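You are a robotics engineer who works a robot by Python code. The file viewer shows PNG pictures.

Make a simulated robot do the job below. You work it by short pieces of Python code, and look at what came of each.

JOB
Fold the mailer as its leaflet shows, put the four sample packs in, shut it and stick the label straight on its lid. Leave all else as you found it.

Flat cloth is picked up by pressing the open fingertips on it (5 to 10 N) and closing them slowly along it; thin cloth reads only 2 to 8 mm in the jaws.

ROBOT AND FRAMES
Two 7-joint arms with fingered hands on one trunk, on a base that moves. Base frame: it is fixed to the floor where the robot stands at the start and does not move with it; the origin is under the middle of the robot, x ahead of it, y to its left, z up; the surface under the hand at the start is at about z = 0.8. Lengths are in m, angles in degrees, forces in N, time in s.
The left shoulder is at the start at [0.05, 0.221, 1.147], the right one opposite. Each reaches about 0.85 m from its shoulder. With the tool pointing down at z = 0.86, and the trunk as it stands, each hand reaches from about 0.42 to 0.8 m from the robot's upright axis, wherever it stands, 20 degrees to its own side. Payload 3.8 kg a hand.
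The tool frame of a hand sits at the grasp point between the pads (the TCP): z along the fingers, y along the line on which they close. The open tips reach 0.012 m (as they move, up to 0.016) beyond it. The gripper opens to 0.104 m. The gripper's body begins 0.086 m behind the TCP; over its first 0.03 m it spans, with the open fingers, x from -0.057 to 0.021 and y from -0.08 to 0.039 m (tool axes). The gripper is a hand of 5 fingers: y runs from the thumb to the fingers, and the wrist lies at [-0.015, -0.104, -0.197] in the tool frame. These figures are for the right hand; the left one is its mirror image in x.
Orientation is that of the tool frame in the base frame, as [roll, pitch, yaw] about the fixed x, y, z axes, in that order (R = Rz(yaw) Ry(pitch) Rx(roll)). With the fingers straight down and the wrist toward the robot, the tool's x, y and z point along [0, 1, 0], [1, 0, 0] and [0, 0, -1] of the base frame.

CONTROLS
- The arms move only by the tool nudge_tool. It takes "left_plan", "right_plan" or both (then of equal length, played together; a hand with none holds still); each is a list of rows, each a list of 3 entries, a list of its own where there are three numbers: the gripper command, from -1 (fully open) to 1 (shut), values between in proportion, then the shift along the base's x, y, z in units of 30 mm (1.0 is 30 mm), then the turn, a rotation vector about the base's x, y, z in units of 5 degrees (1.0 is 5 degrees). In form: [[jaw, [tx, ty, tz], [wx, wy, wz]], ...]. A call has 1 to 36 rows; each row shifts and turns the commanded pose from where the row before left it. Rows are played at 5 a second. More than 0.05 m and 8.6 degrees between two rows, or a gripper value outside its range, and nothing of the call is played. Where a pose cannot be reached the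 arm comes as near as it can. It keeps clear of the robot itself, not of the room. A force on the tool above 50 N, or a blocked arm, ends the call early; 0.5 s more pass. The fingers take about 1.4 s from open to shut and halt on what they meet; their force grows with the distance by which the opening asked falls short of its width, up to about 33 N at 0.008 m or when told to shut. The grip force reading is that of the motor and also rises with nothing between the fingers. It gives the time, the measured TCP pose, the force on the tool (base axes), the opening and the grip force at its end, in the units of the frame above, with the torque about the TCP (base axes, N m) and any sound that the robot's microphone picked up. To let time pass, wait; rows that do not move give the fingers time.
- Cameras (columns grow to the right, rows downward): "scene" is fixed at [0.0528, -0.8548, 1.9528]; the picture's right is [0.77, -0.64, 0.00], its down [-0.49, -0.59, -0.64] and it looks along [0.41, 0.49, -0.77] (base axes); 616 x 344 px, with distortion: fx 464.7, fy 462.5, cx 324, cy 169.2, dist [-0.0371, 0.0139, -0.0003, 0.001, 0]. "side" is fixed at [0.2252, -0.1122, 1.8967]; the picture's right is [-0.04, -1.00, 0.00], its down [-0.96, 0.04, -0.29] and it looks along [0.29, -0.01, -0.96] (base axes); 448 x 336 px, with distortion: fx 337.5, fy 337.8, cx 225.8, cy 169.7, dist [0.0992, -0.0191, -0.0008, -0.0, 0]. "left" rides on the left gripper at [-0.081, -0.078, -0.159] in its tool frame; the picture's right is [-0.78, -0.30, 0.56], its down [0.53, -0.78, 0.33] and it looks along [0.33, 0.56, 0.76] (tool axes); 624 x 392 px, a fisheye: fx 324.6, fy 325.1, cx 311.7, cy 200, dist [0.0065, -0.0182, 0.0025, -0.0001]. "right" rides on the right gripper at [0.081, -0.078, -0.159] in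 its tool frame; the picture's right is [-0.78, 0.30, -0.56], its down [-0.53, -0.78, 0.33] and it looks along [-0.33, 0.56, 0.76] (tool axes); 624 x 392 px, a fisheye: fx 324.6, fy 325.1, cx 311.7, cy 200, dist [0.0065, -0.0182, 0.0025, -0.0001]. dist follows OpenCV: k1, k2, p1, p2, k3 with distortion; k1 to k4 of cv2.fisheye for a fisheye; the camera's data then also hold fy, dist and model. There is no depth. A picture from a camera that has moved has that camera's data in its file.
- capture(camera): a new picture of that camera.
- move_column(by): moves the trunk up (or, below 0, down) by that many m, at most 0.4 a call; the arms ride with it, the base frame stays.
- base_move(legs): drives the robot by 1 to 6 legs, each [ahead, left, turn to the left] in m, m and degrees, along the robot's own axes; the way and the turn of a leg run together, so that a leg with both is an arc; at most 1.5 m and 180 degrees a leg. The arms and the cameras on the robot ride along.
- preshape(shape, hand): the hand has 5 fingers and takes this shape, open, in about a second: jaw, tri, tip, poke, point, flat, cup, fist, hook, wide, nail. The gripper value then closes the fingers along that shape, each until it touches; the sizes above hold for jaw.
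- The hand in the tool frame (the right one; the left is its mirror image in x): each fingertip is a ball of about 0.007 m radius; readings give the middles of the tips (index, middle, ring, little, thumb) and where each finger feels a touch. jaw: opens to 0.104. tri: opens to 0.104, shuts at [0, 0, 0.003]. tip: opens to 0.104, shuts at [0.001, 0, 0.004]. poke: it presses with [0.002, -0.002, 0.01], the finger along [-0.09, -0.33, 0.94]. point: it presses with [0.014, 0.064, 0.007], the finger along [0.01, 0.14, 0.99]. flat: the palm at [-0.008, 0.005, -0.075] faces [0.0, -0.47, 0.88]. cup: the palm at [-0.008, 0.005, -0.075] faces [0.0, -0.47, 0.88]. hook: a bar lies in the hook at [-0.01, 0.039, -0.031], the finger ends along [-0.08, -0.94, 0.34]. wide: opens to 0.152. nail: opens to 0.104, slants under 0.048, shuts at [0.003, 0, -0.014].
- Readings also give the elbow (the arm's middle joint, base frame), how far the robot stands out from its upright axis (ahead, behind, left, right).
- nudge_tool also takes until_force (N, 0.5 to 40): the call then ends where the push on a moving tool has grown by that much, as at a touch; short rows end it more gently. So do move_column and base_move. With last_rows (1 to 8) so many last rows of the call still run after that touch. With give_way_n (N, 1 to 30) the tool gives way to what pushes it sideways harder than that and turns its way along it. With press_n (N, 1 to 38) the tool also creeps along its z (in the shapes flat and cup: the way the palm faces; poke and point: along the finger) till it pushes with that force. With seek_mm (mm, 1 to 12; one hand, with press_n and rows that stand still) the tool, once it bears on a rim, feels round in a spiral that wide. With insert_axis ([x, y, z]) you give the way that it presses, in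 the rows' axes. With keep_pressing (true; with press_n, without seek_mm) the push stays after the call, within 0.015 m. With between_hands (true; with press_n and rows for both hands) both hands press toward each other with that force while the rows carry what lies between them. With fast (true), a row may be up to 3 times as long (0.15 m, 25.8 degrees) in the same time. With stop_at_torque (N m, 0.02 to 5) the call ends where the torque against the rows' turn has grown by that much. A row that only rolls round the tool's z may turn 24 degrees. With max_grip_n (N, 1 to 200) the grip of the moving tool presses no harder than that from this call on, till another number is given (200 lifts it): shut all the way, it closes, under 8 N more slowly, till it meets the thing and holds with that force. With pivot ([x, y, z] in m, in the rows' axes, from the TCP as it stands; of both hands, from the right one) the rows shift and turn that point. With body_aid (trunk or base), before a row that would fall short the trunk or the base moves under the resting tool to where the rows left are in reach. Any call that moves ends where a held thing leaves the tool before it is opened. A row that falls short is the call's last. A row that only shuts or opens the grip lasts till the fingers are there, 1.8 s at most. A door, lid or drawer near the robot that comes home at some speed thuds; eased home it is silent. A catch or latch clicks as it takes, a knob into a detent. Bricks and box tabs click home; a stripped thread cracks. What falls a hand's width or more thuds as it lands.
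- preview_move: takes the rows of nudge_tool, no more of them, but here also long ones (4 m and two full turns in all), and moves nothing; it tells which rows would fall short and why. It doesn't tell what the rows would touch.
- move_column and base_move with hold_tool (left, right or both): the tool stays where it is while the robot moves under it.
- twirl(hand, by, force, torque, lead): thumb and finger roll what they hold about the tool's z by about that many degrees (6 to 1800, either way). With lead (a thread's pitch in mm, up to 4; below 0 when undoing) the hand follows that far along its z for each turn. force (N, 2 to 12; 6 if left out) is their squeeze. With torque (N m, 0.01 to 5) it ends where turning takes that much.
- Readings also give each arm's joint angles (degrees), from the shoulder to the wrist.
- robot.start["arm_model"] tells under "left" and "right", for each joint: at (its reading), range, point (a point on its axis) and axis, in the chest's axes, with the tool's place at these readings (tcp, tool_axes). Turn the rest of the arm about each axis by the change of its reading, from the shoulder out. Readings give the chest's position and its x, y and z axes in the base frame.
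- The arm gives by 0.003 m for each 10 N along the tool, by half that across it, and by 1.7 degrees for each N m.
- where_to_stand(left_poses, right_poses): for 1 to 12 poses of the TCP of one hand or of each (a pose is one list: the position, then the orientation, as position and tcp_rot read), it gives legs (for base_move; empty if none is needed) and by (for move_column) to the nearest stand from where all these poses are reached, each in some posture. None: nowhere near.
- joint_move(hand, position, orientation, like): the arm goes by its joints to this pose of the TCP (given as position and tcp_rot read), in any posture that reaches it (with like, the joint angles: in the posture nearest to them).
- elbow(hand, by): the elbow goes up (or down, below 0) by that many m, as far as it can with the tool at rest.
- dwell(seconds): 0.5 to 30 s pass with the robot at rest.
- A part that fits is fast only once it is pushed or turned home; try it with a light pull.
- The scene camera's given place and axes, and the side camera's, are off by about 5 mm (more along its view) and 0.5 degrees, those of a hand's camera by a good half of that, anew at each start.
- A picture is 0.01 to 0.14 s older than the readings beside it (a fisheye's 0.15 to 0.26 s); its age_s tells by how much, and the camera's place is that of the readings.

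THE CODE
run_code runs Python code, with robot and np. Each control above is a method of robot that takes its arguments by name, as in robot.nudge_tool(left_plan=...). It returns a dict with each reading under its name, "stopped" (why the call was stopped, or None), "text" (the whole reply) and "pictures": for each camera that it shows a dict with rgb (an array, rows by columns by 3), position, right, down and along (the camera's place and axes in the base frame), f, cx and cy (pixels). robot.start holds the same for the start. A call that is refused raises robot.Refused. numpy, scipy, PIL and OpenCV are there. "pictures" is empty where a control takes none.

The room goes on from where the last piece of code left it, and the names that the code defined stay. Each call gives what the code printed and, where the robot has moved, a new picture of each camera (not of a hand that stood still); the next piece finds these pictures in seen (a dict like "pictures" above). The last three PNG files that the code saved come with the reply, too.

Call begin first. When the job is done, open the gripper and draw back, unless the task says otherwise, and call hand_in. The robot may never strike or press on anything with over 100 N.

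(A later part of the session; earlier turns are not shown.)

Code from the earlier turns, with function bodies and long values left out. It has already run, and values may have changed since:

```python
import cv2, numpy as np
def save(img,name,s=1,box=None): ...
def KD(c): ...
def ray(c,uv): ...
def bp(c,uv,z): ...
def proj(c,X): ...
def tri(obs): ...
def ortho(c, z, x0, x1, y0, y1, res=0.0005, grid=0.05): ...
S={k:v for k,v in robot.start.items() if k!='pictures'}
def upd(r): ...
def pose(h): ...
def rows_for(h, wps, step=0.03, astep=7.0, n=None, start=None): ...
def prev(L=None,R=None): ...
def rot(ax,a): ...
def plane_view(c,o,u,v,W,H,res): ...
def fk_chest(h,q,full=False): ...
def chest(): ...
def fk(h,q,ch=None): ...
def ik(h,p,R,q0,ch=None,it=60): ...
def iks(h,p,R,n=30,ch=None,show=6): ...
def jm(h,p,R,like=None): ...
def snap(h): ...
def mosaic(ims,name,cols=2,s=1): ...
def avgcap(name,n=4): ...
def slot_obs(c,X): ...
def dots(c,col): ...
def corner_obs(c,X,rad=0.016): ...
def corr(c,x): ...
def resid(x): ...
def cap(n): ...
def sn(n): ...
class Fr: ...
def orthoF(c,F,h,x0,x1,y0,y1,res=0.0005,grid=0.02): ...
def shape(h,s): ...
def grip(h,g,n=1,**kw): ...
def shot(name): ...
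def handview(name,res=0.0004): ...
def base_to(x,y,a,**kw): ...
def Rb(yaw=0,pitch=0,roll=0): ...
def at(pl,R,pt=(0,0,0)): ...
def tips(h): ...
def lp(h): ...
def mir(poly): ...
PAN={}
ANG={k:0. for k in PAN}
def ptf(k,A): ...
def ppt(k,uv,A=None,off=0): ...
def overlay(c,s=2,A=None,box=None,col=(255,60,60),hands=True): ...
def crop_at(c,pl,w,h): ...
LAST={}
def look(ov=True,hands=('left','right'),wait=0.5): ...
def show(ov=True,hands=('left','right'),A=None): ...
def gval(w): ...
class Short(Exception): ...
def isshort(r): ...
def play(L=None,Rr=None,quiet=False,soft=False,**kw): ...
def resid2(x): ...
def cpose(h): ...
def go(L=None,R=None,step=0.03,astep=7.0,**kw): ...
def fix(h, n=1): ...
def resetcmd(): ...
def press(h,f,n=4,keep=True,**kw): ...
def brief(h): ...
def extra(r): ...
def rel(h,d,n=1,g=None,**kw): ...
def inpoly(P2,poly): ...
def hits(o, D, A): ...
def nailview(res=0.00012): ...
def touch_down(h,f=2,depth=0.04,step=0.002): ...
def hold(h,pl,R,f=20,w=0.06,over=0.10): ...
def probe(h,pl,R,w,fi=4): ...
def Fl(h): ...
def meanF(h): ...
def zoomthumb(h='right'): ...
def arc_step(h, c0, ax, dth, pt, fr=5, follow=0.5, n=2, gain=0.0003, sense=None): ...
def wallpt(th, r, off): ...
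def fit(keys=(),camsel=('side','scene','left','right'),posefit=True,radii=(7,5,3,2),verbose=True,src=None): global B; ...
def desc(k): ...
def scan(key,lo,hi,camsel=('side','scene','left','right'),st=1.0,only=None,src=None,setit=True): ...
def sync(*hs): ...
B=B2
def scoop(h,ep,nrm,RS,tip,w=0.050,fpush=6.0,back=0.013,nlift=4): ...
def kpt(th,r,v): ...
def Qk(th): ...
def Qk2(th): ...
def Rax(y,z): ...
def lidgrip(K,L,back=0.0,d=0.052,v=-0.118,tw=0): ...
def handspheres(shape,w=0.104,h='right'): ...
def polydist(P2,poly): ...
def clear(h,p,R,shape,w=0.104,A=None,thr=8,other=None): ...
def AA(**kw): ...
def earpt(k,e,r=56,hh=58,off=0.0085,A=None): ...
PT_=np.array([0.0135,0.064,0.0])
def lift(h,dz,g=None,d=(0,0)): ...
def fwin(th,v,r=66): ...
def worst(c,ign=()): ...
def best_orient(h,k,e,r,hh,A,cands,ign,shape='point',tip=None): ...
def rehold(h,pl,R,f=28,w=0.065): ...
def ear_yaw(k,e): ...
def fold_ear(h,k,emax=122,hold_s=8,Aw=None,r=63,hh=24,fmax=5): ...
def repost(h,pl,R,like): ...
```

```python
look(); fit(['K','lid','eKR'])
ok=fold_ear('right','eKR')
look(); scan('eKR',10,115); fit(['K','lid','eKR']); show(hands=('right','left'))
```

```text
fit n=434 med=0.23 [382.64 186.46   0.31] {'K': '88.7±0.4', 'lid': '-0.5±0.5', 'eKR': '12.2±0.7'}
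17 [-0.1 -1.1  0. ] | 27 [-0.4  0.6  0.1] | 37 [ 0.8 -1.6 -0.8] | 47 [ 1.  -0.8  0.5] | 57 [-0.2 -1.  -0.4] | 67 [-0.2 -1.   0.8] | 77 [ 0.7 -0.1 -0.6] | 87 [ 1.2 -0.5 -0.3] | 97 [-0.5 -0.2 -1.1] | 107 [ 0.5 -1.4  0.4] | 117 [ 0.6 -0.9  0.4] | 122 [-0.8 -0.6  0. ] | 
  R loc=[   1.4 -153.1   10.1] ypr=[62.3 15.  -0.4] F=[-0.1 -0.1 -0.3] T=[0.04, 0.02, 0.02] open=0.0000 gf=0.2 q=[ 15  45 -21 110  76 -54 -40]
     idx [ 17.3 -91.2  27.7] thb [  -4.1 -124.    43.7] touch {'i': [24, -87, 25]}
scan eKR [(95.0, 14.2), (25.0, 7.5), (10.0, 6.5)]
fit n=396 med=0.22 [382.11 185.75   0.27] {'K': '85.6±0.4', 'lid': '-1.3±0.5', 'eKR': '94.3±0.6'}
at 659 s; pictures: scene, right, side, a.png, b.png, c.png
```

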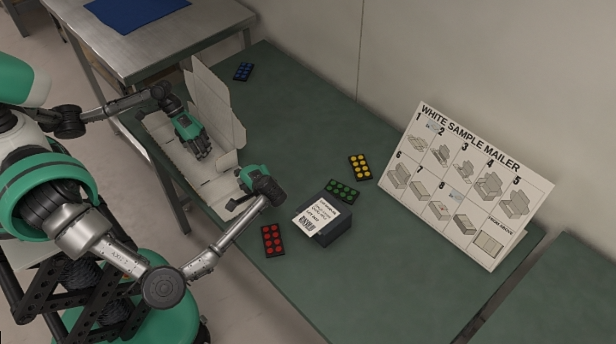

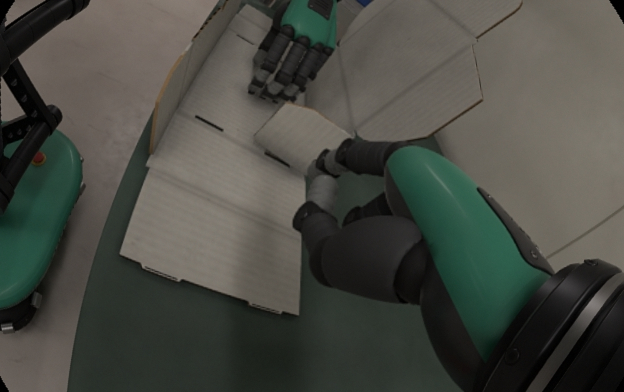

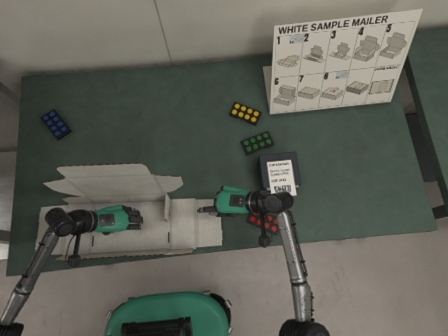

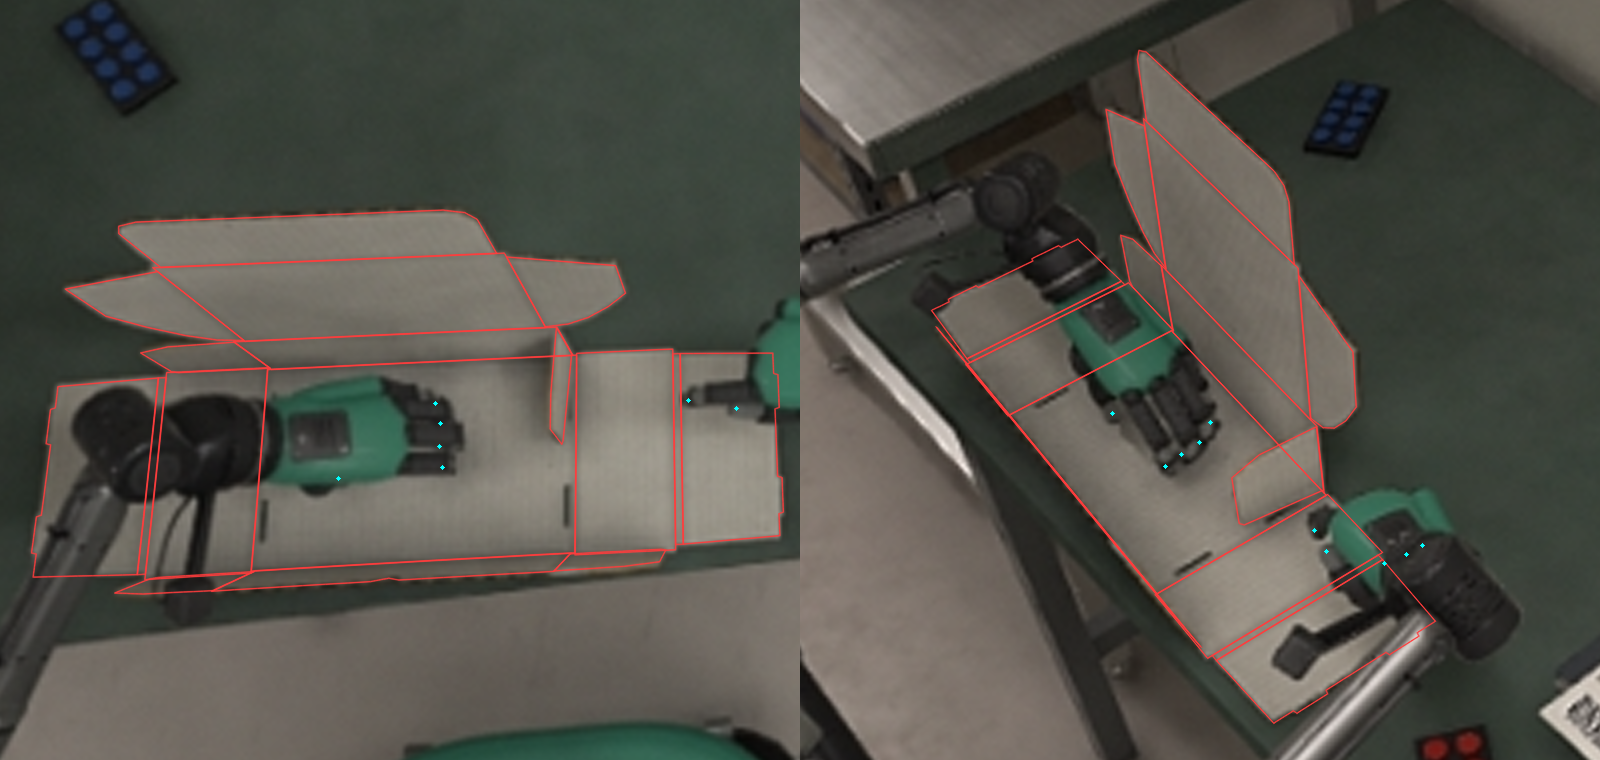

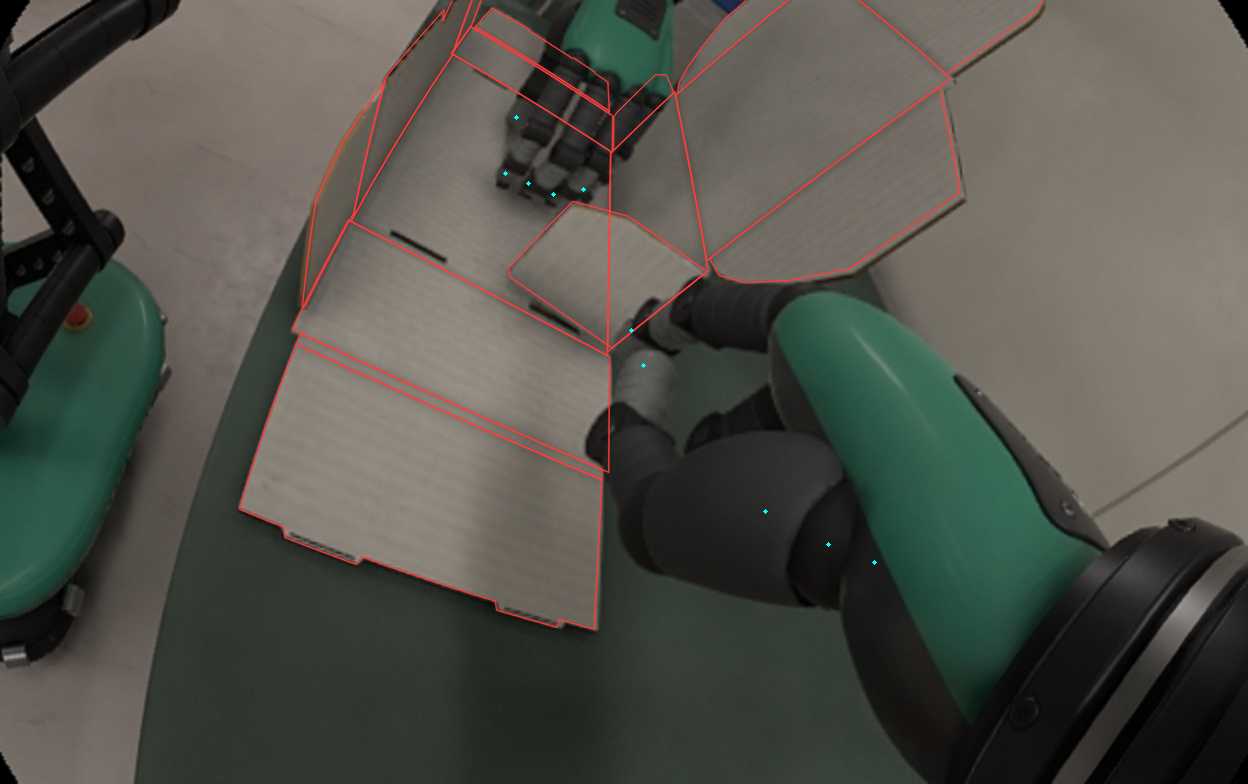

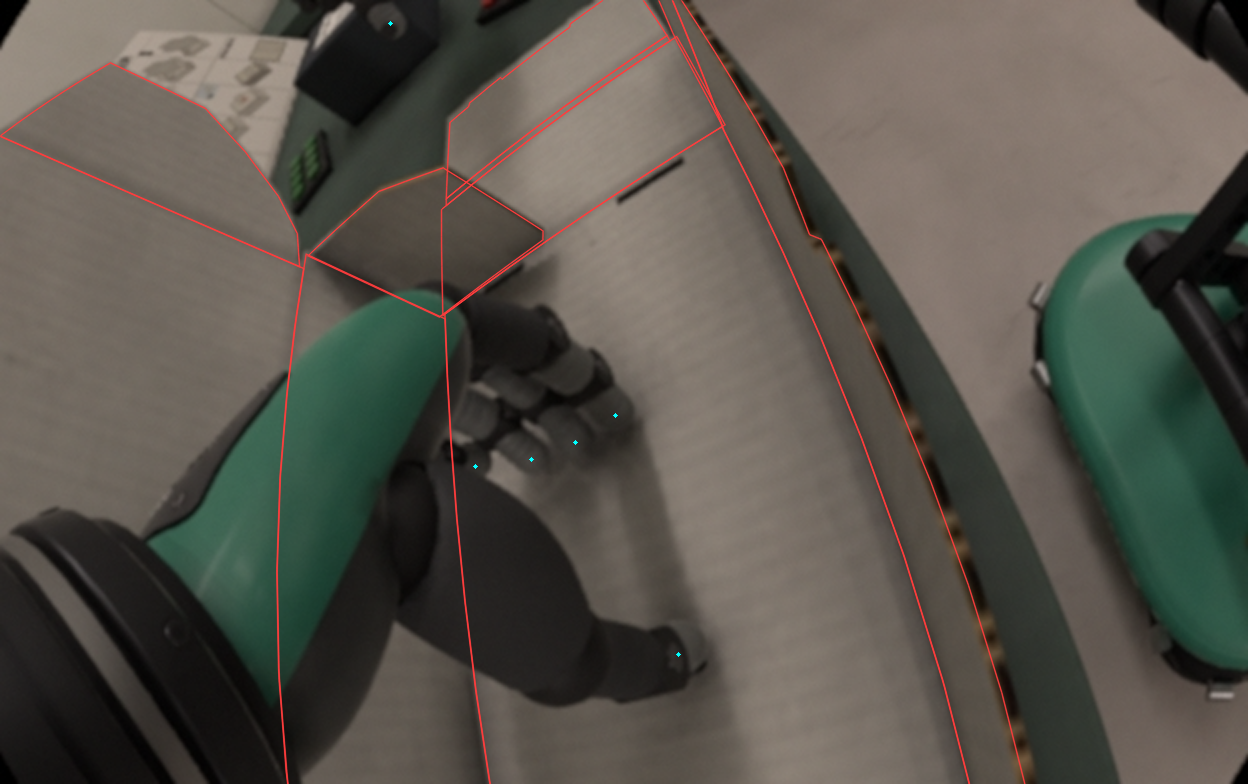

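```python
import inspect
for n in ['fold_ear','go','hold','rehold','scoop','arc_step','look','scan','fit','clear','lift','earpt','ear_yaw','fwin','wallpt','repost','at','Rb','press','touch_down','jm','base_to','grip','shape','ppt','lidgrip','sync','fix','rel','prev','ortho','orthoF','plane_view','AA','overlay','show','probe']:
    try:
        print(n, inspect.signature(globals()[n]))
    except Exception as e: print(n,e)
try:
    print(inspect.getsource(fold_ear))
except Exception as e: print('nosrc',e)
print(ANG); print(B.o, B.R)
print(PAN)
look(True,True,0.3)
```

```text
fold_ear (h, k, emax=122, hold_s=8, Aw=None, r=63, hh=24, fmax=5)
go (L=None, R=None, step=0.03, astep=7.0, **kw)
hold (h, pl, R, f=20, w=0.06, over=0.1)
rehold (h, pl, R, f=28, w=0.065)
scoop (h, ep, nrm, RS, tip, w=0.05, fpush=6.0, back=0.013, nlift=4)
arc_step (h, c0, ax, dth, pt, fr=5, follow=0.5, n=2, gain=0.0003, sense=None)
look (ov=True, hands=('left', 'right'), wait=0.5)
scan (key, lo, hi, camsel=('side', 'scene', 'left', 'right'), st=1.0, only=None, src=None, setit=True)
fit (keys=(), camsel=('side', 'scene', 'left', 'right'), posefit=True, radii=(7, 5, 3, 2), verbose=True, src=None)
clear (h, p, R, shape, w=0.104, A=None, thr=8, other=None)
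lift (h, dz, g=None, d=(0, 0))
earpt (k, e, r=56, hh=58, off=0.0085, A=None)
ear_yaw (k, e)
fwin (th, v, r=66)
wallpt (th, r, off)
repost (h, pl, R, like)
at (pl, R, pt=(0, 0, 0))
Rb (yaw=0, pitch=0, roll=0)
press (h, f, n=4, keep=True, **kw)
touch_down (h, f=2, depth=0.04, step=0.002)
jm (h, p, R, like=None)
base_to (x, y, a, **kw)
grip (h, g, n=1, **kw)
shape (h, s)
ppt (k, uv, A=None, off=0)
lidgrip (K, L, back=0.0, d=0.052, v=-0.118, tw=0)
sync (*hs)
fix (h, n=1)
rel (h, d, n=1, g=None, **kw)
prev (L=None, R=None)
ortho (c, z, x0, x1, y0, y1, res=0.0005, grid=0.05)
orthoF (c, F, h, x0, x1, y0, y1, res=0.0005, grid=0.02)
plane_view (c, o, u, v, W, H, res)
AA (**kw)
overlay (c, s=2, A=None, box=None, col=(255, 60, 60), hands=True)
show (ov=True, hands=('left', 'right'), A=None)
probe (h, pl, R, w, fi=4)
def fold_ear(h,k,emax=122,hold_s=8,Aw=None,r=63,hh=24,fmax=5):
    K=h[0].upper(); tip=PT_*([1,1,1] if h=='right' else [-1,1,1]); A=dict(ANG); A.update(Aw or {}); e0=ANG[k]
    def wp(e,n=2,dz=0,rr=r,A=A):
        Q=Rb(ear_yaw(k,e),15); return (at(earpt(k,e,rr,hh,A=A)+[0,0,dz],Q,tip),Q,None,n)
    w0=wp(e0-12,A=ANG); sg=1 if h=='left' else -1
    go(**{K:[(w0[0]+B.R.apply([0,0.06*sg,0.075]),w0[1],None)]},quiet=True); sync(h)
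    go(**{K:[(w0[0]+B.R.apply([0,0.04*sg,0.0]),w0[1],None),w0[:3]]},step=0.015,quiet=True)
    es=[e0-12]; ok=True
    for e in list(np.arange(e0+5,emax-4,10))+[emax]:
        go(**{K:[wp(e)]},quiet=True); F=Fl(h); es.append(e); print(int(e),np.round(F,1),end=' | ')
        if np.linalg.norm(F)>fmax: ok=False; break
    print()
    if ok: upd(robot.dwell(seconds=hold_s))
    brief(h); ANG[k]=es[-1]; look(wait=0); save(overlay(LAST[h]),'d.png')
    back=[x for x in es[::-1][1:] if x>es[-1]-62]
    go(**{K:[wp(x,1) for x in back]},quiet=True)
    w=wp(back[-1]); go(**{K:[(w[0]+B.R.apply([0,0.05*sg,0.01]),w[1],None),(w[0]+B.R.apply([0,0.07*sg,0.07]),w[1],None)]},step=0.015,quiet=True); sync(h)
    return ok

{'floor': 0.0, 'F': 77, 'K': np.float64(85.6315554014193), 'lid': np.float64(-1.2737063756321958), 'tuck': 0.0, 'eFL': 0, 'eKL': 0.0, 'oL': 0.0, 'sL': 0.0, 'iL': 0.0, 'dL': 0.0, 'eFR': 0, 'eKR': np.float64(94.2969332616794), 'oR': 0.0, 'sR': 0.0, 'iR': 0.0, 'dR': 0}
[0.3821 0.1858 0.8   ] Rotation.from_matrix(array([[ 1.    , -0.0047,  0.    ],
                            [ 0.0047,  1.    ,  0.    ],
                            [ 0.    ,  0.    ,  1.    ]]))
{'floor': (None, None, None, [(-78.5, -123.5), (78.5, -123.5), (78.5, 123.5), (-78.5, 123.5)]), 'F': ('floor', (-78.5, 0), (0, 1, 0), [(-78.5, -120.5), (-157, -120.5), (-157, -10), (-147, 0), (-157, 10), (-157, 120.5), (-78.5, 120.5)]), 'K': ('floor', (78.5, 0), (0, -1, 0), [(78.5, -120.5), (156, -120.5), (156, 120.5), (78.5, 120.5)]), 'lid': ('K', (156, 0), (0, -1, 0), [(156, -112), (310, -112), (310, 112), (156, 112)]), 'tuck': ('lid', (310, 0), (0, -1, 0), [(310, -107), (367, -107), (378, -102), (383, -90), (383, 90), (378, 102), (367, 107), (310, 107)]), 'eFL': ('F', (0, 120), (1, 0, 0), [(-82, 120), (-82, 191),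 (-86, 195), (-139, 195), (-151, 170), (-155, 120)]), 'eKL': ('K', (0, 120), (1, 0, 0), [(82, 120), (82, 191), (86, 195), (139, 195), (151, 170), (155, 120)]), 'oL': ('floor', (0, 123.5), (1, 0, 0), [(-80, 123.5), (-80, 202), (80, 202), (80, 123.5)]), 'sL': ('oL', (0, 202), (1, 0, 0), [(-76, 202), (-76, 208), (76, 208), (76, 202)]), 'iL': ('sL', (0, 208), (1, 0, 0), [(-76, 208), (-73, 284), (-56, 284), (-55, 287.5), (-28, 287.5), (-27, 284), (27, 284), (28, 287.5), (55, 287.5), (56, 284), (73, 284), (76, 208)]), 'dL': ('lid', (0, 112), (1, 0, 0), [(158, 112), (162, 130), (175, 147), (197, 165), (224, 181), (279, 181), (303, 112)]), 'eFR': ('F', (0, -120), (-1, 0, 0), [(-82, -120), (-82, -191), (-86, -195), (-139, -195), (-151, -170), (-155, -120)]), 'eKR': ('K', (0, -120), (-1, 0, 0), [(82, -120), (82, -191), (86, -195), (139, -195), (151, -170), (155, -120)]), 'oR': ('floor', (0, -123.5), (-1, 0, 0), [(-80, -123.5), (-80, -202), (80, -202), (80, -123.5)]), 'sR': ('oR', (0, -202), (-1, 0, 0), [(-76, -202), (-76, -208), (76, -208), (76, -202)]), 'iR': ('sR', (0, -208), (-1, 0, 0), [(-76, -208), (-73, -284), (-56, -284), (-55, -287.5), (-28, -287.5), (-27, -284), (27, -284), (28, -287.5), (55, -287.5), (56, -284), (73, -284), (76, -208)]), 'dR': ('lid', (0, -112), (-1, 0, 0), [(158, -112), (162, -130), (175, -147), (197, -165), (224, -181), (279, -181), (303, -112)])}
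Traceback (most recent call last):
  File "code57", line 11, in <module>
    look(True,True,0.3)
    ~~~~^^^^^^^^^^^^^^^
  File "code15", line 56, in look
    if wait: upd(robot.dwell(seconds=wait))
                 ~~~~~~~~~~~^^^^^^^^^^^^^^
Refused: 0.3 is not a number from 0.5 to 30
at 659 s; pictures: none, as the robot has not moved
```

```python
look()
```

```text
at 660 s; pictures: scene, side, a.png, b.png, c.png
```

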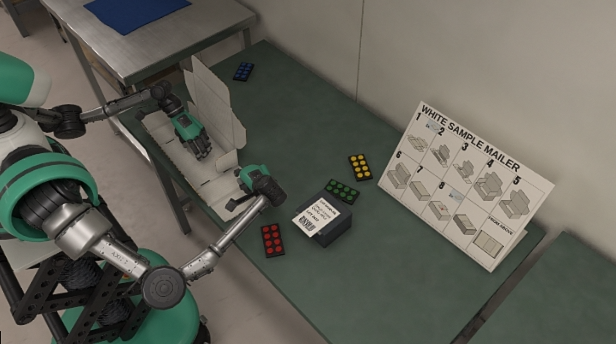

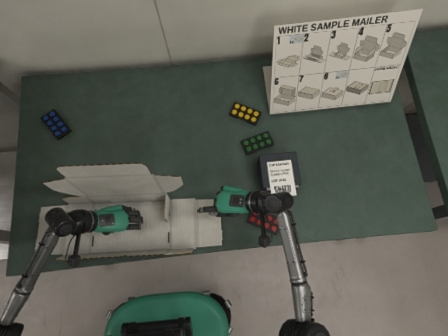

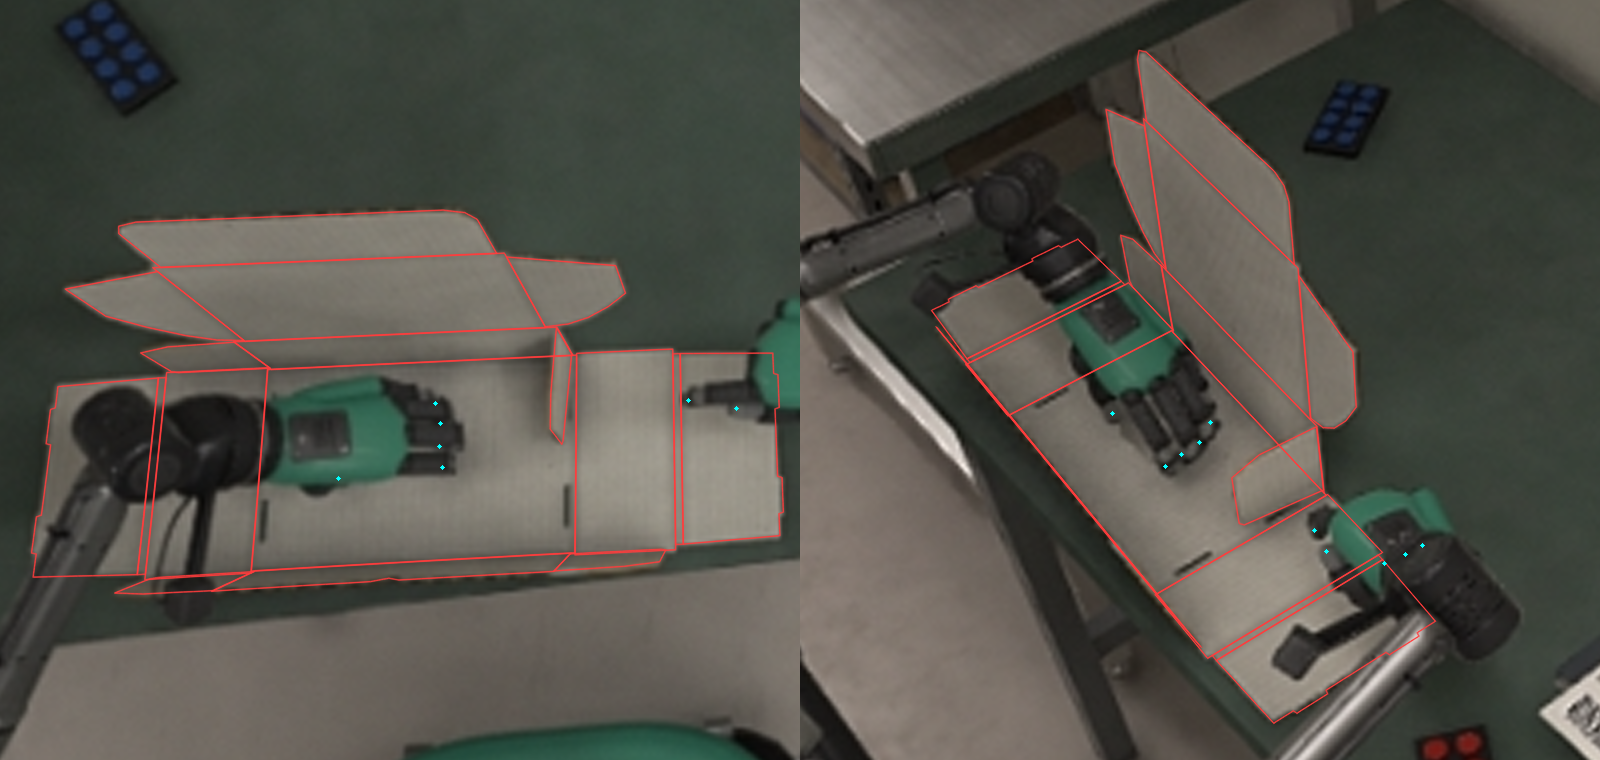

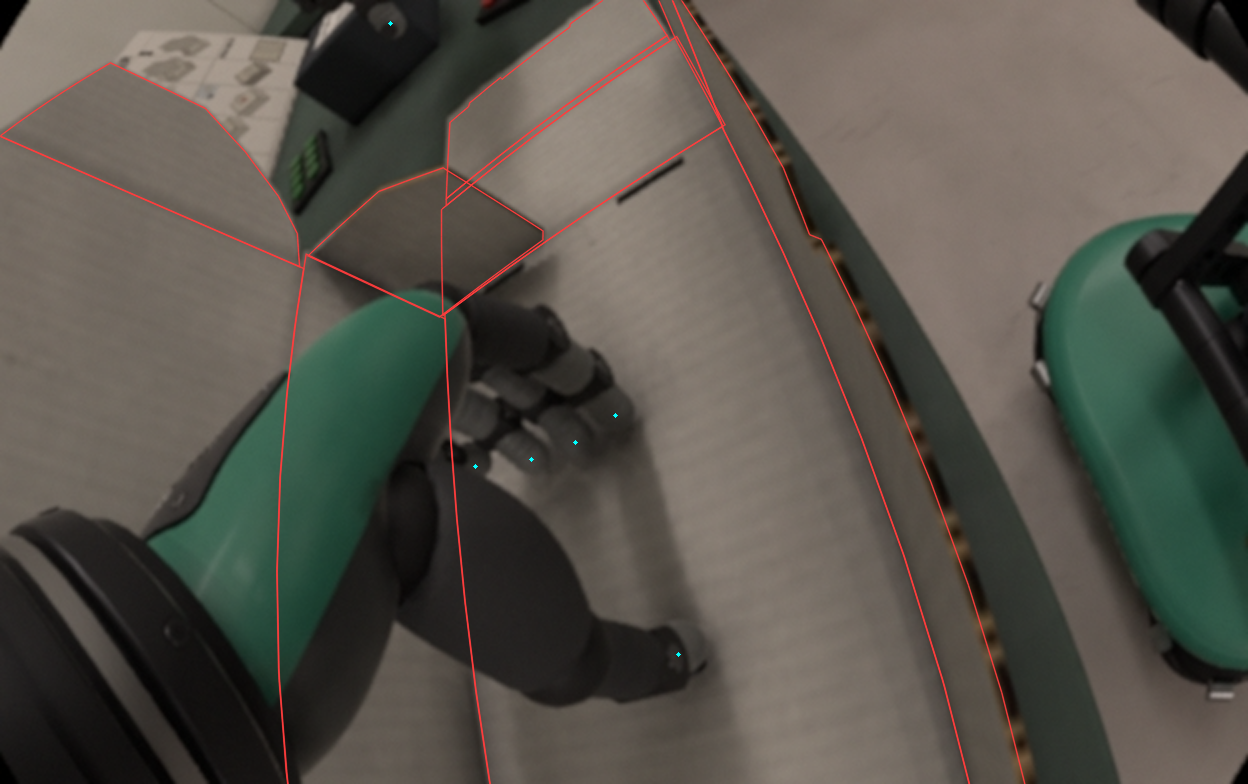

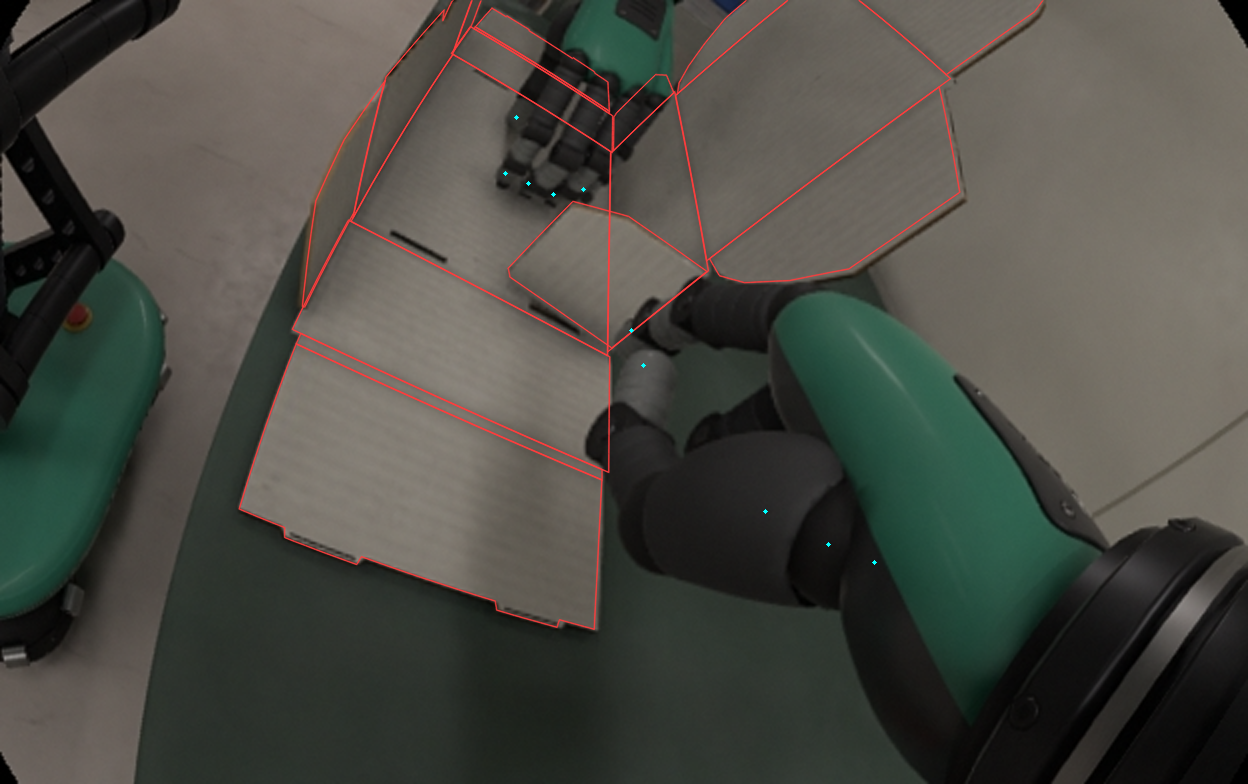

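```python
h='right';k='eFR'
L=[]
for e in [-12,10,30,50,70,90,105,115]:
    Q=Rb(ear_yaw(k,e),15); p=at(earpt(k,e,63,24),Q,PT_)
    q,er=ik(h,p,Q,S['right_joint angles'])
    print(e,np.round(B.l(p+Q.apply(PT_))*1000),np.round(q),np.round(er,4),clear(h,p,Q,'point',A=AA(eFR=max(e,0)),other=('jaw',0.065)))
    L.append((p,Q,None))
print(S['right_joint angles'],S['left_joint angles']); brief('left')
```

```text
-12 [-105. -180.   20.] [-49.  40.  13. 142.  42. -32. -10.] 0.0082 {}
10 [ -81. -184.   25.] [-44.  43.  13. 142.  39. -36.  -3.] 0.0 {'i-eFR': 1, 'itip-eFR': 0}
30 [ -60. -179.   30.] [-37.  56.  12. 136.  55. -33. -10.] 0.0 {'i-eFR': 1, 'itip-eFR': 0}
50 [ -42. -167.   34.] [-25.  64.   4. 129.  71. -32. -22.] 0.0 {'i-eFR': 2, 'itip-eFR': 0}
70 [ -29. -150.   37.] [ -9.  62.  -6. 123.  81. -40. -35.] 0.0 {'i-eFR': 3, 'itip-eFR': 0}
90 [ -23. -128.   39.] [  2.  57. -13. 119.  83. -47. -41.] 0.0 {'i-eFR': 4, 'itip-eFR': 0}
105 [ -22. -112.   39.] [  7.  54. -17. 116.  84. -51. -44.] 0.0 {'i-eFR': 5, 'itip-eFR': 1}
115 [ -25. -101.   38.] [ 10.  52. -19. 115.  85. -54. -46.] 0.0002 {'i-eFR': 5, 'itip-eFR': 0}
[27.5, 52.9, -13.5, 90.3, 103.4, -79.9, -69.4] [33.2, 19.5, -31.7, 98.7, 58.1, -83.7, -45.5]
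  L loc=[-7.4 17.9 13.7] ypr=[-81.9   0.3   0.6] F=[-1.   0.6 27.2] T=[0.18, 0.18, 0.02] open=0.0632 gf=1.2 q=[ 33  20 -32  99  58 -84 -46]
     idx [ -8.4 -20.8   9.1] thb [-13.2  59.   10.4] touch {'i': [-11, -24, 3], 'm': [5, -19, 2], 'T': [-18, 63, 3]}
at 660 s; pictures: none, as the robot has not moved
```

```python
h='right';k='eFR'
for y0 in (50,60,70):
  print('yaw',y0)
  for e in [-12,10,30,50,70,90,115]:
    Q=Rb(np.interp(e,[10,122],[y0,75]),15); p=at(earpt(k,e,63,24),Q,PT_)
    q,er=ik(h,p,Q,S['right_joint angles'])
    print(e,np.round(q),np.round(er,4),clear(h,p,Q,'point',A=AA(eFR=max(e,0)),other=('jaw',0.065)))
  Q=Rb(y0,15); p=at(earpt(k,-12,63,24)+[0,-0.06,0.075],Q,PT_); print(np.round(ik(h,p,Q,S['right_joint angles'])[0]))
```

```text
yaw 50
-12 [-45.  55.  19. 134.  80. -35. -41.] 0.0 {}
10 [-39.  58.  16. 131.  81. -35. -39.] 0.0001 {'i-eFR': 0, 'itip-eFR': 0}
30 [-27.  62.   9. 126.  88. -38. -44.] 0.0 {'i-eFR': 1, 'itip-eFR': 0}
50 [-13.  61.  -1. 121.  90. -43. -47.] 0.0 {'i-eFR': 2, 'itip-eFR': 0}
70 [ -1.  58.  -9. 117.  90. -50. -49.] 0.0002 {'i-eFR': 3, 'itip-eFR': 0}
90 [  7.  54. -15. 113.  89. -54. -51.] 0.0001 {'i-eFR': 5, 'itip-eFR': 0}
115 [ 14.  50. -20. 110.  89. -59. -53.] 0.0 {'i-eFR': 5, 'itip-eFR': 0}
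[-46.  45.  41. 136.  94. -55. -48.]
yaw 60
-12 [-36.  58.  16. 127.  93. -42. -56.] 0.0 {}
10 [-29.  60.  12. 124.  95. -43. -54.] 0.0002 {'i-eFR': -1, 'itip-eFR': -1}
30 [-18.  61.   4. 120.  96. -47. -55.] 0.0 {'i-eFR': 1, 'itip-eFR': 0}
50 [ -6.  59.  -4. 116.  95. -51. -55.] 0.0001 {'i-eFR': 2, 'itip-eFR': 0}
70 [  3.  56. -10. 113.  93. -55. -54.] 0.0 {'i-eFR': 3, 'itip-eFR': 0}
90 [ 10.  53. -15. 111.  91. -58. -54.] 0.0 {'i-eFR': 5, 'itip-eFR': 0}
115 [ 15.  50. -20. 110.  89. -60. -53.] 0.0 {'i-eFR': 5, 'itip-eFR': 0}
[-39.  51.  38. 129. 102. -61. -57.]
yaw 70
-12 [-25.  60.   9. 121. 101. -51. -66.] 0.0001 {}
10 [-17.  60.   4. 117. 101. -53. -65.] 0.0 {'i-eFR': -1, 'itip-eFR': -1}
30 [ -7.  59.  -2. 114. 101. -56. -64.] 0.0001 {'i-eFR': 0, 'itip-eFR': 0}
50 [  1.  57.  -7. 111.  98. -58. -62.] 0.0 {'i-eFR': 2, 'itip-eFR': 0}
70 [  8.  54. -12. 109.  96. -60. -59.] 0.0 {'i-eFR': 3, 'itip-eFR': 0}
90 [ 12.  52. -16. 109.  93. -61. -57.] 0.0 {'i-eFR': 5, 'itip-eFR': 0}
115 [ 15.  50. -20. 109.  89. -60. -54.] 0.0 {'i-eFR': 5, 'itip-eFR': 0}
[-33.  58.  32. 122. 109. -66. -66.]
at 660 s; pictures: none, as the robot has not moved
```

```python
def ear_yaw(k,e):
    y=np.interp(e,[30,70,122],[98,78,62]) if k[1]=='K' else np.interp(e,[10,122],[55,72])
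    return y if k[2]=='R' else -y
ok=fold_ear('right','eFR',emax=117)
look(); scan('F',65,100); scan('eFR',60,120); scan('eKR',70,110); show()
```

```text
5 [-0.1 -0.8  0.2] | 15 [-1.   0.  -0.8] | 25 [-1.  -0.8 -0.2] | 35 [-1.2 -1.3 -0.7] | 45 [-0.9 -0.5 -0.1] | 55 [-0.5 -0.9  0.1] | 65 [-0.3 -0.7  0.1] | 75 [-0.9 -0.8 -0.8] | 85 [-0.2 -1.1  0. ] | 95 [ 0.3 -0.5 -0.7] | 105 [ 0.9 -1.6 -0.4] | 117 [ 1.2 -0.2  1.1] | 
  R loc=[ -33.3 -161.7   20.2] ypr=[70.8 15.2 -0.1] F=[ 0.4 -1.  -1.1] T=[0.03, -0.01, -0.03] open=0.0001 gf=0.1 q=[  9  45 -14 113  83 -62 -50]
     idx [ -27.1 -100.    36.2] thb [ -42.9 -133.9   54. ] touch {'i': [-28, -92, 33]}
scan F [(83.0, 33.8), (66.0, 21.0), (96.0, 15.7)]
scan eFR [(90.0, 14.1)]
scan eKR [(92.0, 15.8)]
at 687 s; pictures: scene, right, side, a.png, b.png, c.png
```

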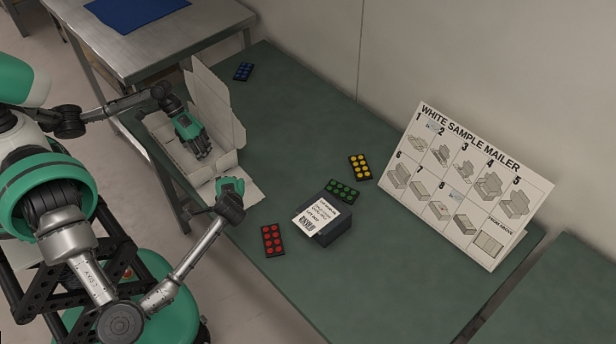

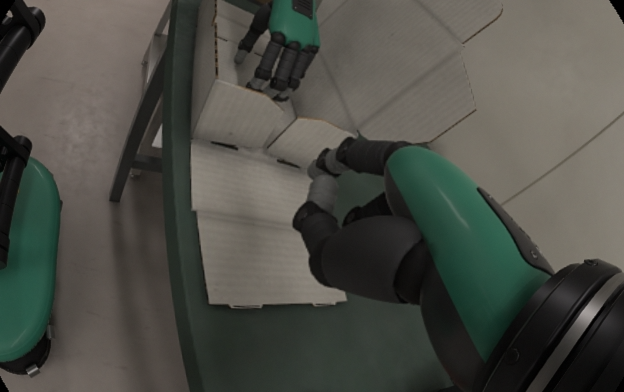

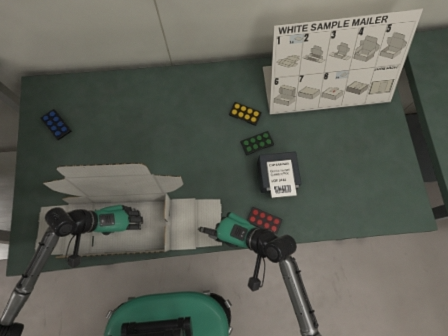

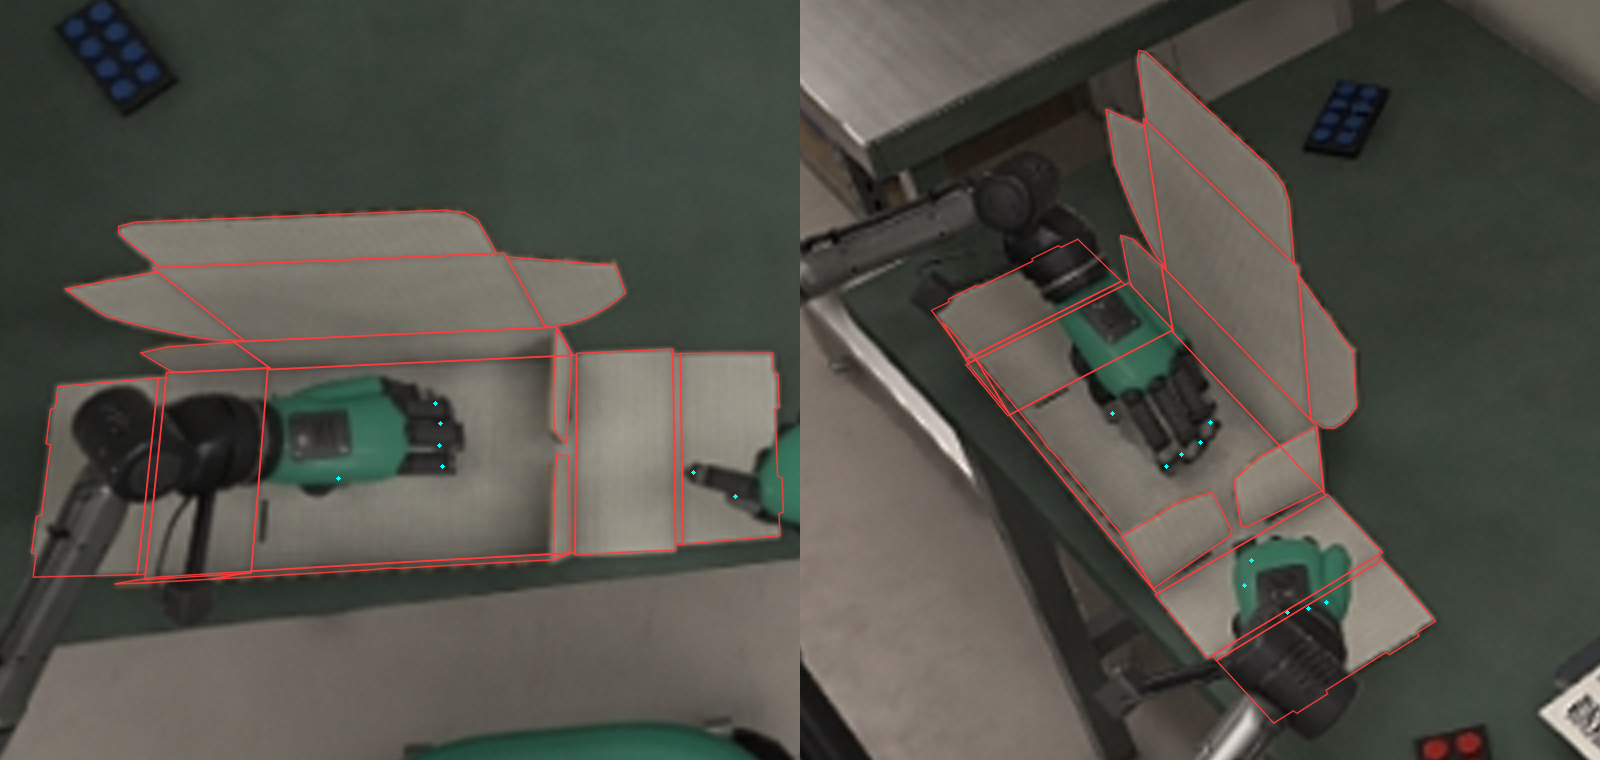

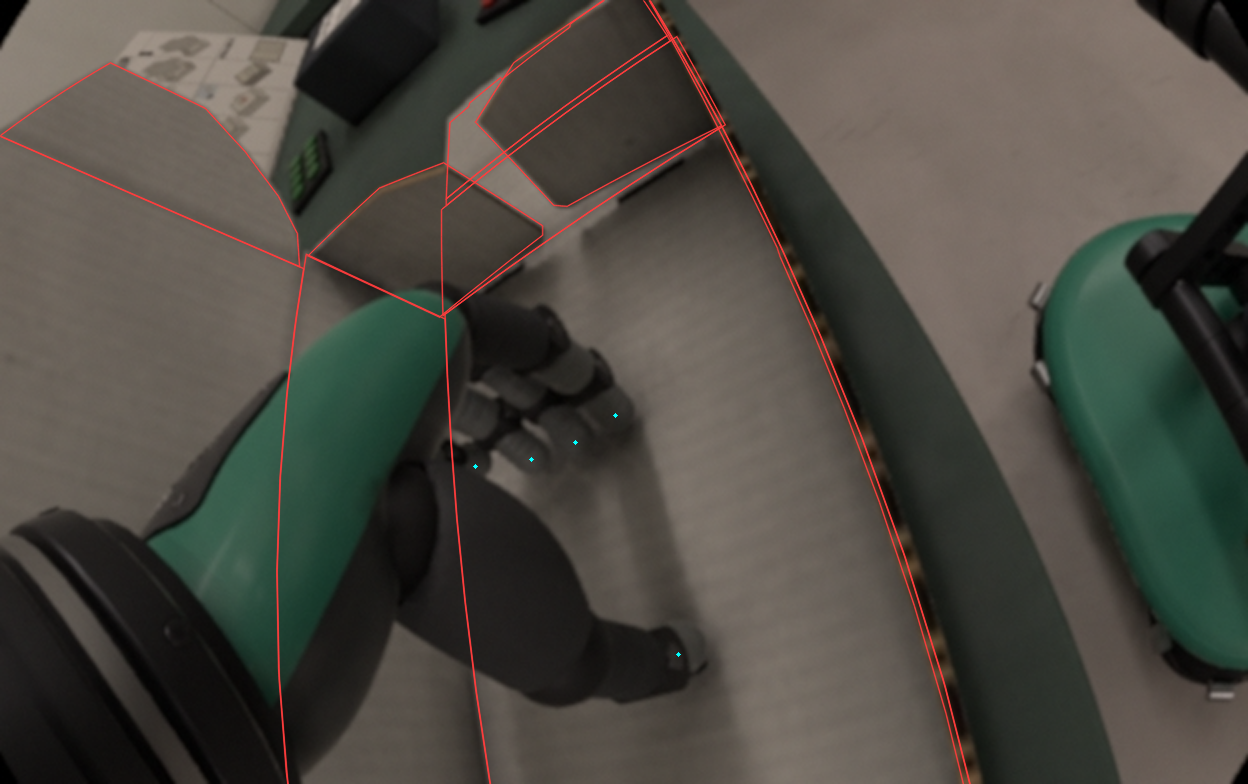

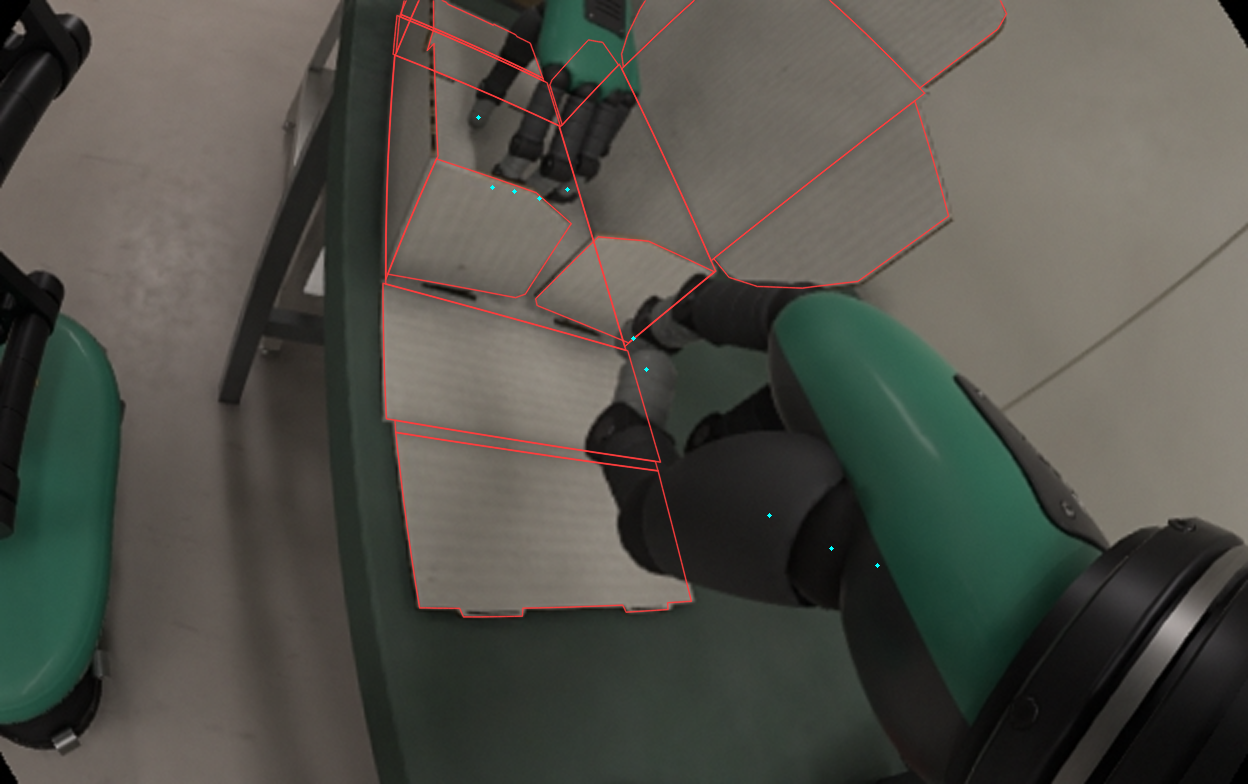

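```python
ANG['eKR']=93.
print(clear('right',at([-0.008,-0.018,0.014],Rb(82)),Rb(82),'jaw',0.065,thr=25))
lift('left',0.012); lift('left',0.10)
go(L=[(at([-0.01,0.24,0.13],Rb(-85,10)),Rb(-85,10),None)],quiet=True); sync('left'); brief('left')
shape('left','point')
p,Q=pose('right'); go(R=[(at([-0.02,-0.26,0.13],Rb(82)),Rb(82),None)],quiet=True); sync('right')
shape('right','jaw')
hold('right',[-0.008,-0.018],Rb(82),28,0.065,over=0.125)
look(); fit(('K','lid')); scan('F',70,100); show()
h='left'
for k in ('eKL','eFL'):
  for e in [-12,10,30,50,70,90,105,117]:
    Q=Rb(ear_yaw(k,e),15); p=at(earpt(k,e,63,24),Q,PT_*[-1,1,1])
    q,er=ik(h,p,Q,S['left_joint angles'])
    print(k,e,np.round(q),np.round(er,4),clear(h,p,Q,'point',A=AA(**{k:max(e,0)}),other=('jaw',0.065)))
```

```text
{'i-floor': 18, 'itip-floor': 1, 'm-floor': 18, 'mtip-floor': 1, 'r-floor': 22, 'rtip-floor': 5, 'ltip-floor': 21, 'T-floor': 24, 'Ttip-floor': 3, 'i-table': 20, 'itip-table': 3, 'm-table': 20, 'mtip-table': 3, 'r-table': 24, 'rtip-table': 7, 'ltip-table': 23, 'Ttip-table': 5}
  STOPPED stopped in row 1 (left hand): the held thing left the tool; the commanded pose is now the 
  L loc=[-10.6 241.9 129.2] ypr=[-85.2  10.1  -0.1] F=[-0.2  0.2 -0.8] T=[-0.04, -0.01, -0.03] open=0.0658 gf=0.2 q=[  32   41   -4   96   92 -100  -63]
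     idx [-13.5 202.4 132. ] thb [-13.9 282.1 118.9] touch {}
left point 0.0 [[-0.0138, 0.0668, -0.0019], [0.0091, -0.0069, -0.0549], [0.025, -0.0113, -0.0576], [0.0389, -0.0103, -0.061], [-0.0182, 0.0339, -0.0267]]
right jaw 0.0924 [[0.0058, 0.0587, 0.003], [-0.0106, 0.0506, 0.0038], [-0.0277, 0.0493, 0.0025], [-0.043, 0.0461, -0.0141], [0.0009, -0.0552, 0.0029]]
  STOPPED stopped in row 5 (right hand): the force on the tool changed by as much as was asked; the 
  R loc=[ -7.  -17.7  14.1] ypr=[81.9  0.2 -0.6] F=[-2.4 -2.6 28.6] T=[-0.31, 0.15, 0.01] open=0.0665 gf=0.1 q=[ 43  28 -48  99  65 -72 -34]
     idx [-7.8 22.9 10.1] thb [-12.3 -59.1  10.3] touch {'i': [-10, 26, 3], 'm': [6, 20, 3], 'T': [-17, -63, 3]}
fit n=434 med=0.20 [382.76 186.59   0.16] {'K': '86.0±0.4', 'lid': '-1.6±0.6'}
scan F [(82.0, 40.1)]
eKL -12 [  67.   21.  -24.   24.   79. -100. -109.] 0.0234 {}
eKL 10 [  73.   19.  -26.   11.   79.  -99. -116.] 0.0029 {'i-eKL': 1, 'itip-eKL': 0}
eKL 30 [  58.   25.  -22.   38.   83. -101. -104.] 0.0 {'i-eKL': 3, 'itip-eKL': 0}
eKL 50 [ 40.  31. -14.  65.  85. -95. -87.] 0.0 {'i-eKL': 3, 'itip-eKL': 1}
eKL 70 [ 27.  32.  -8.  83.  84. -86. -74.] 0.0 {'i-eKL': 4, 'itip-eKL': 1}
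eKL 90 [ 20.  32.  -6.  93.  81. -80. -66.] 0.0 {'i-eKL': 5, 'itip-eKL': 1}
eKL 105 [ 17.  32.  -6.  99.  78. -76. -59.] 0.0 {'i-eKL': 5, 'itip-eKL': 0}
eKL 117 [ 15.  31.  -7. 102.  74. -72. -54.] 0.0 {'i-eKL': 5, 'itip-eKL': 0}
eFL -12 [-22.  31.  21. 124.  80. -70. -59.] 0.0 {}
eFL 10 [-17.  33.  18. 120.  80. -71. -58.] 0.0001 {'i-eFL': 1, 'itip-eFL': 0}
eFL 30 [-10.  35.  14. 115.  81. -72. -58.] 0.0 {'i-eFL': 2, 'itip-eFL': 0}
eFL 50 [ -2.  36.   9. 111.  82. -74. -59.] 0.0 {'i-eFL': 3, 'itip-eFL': 0}
eFL 70 [  4.  35.   4. 108.  81. -75. -59.] 0.0001 {'i-eFL': 4, 'itip-eFL': 0}
eFL 90 [  8.  35.  -0. 106.  80. -76. -59.] 0.0 {'i-eFL': 5, 'itip-eFL': 1}
eFL 105 [ 10.  34.  -3. 105.  80. -77. -60.] 0.0 {'i-eFL': 5, 'itip-eFL': 1}
eFL 117 [ 11.  33.  -5. 105.  79. -77. -60.] 0.0 {'i-eFL': 5, 'itip-eFL': 0}
at 707 s; pictures: scene, right, left, side, a.png, b.png, c.png
```

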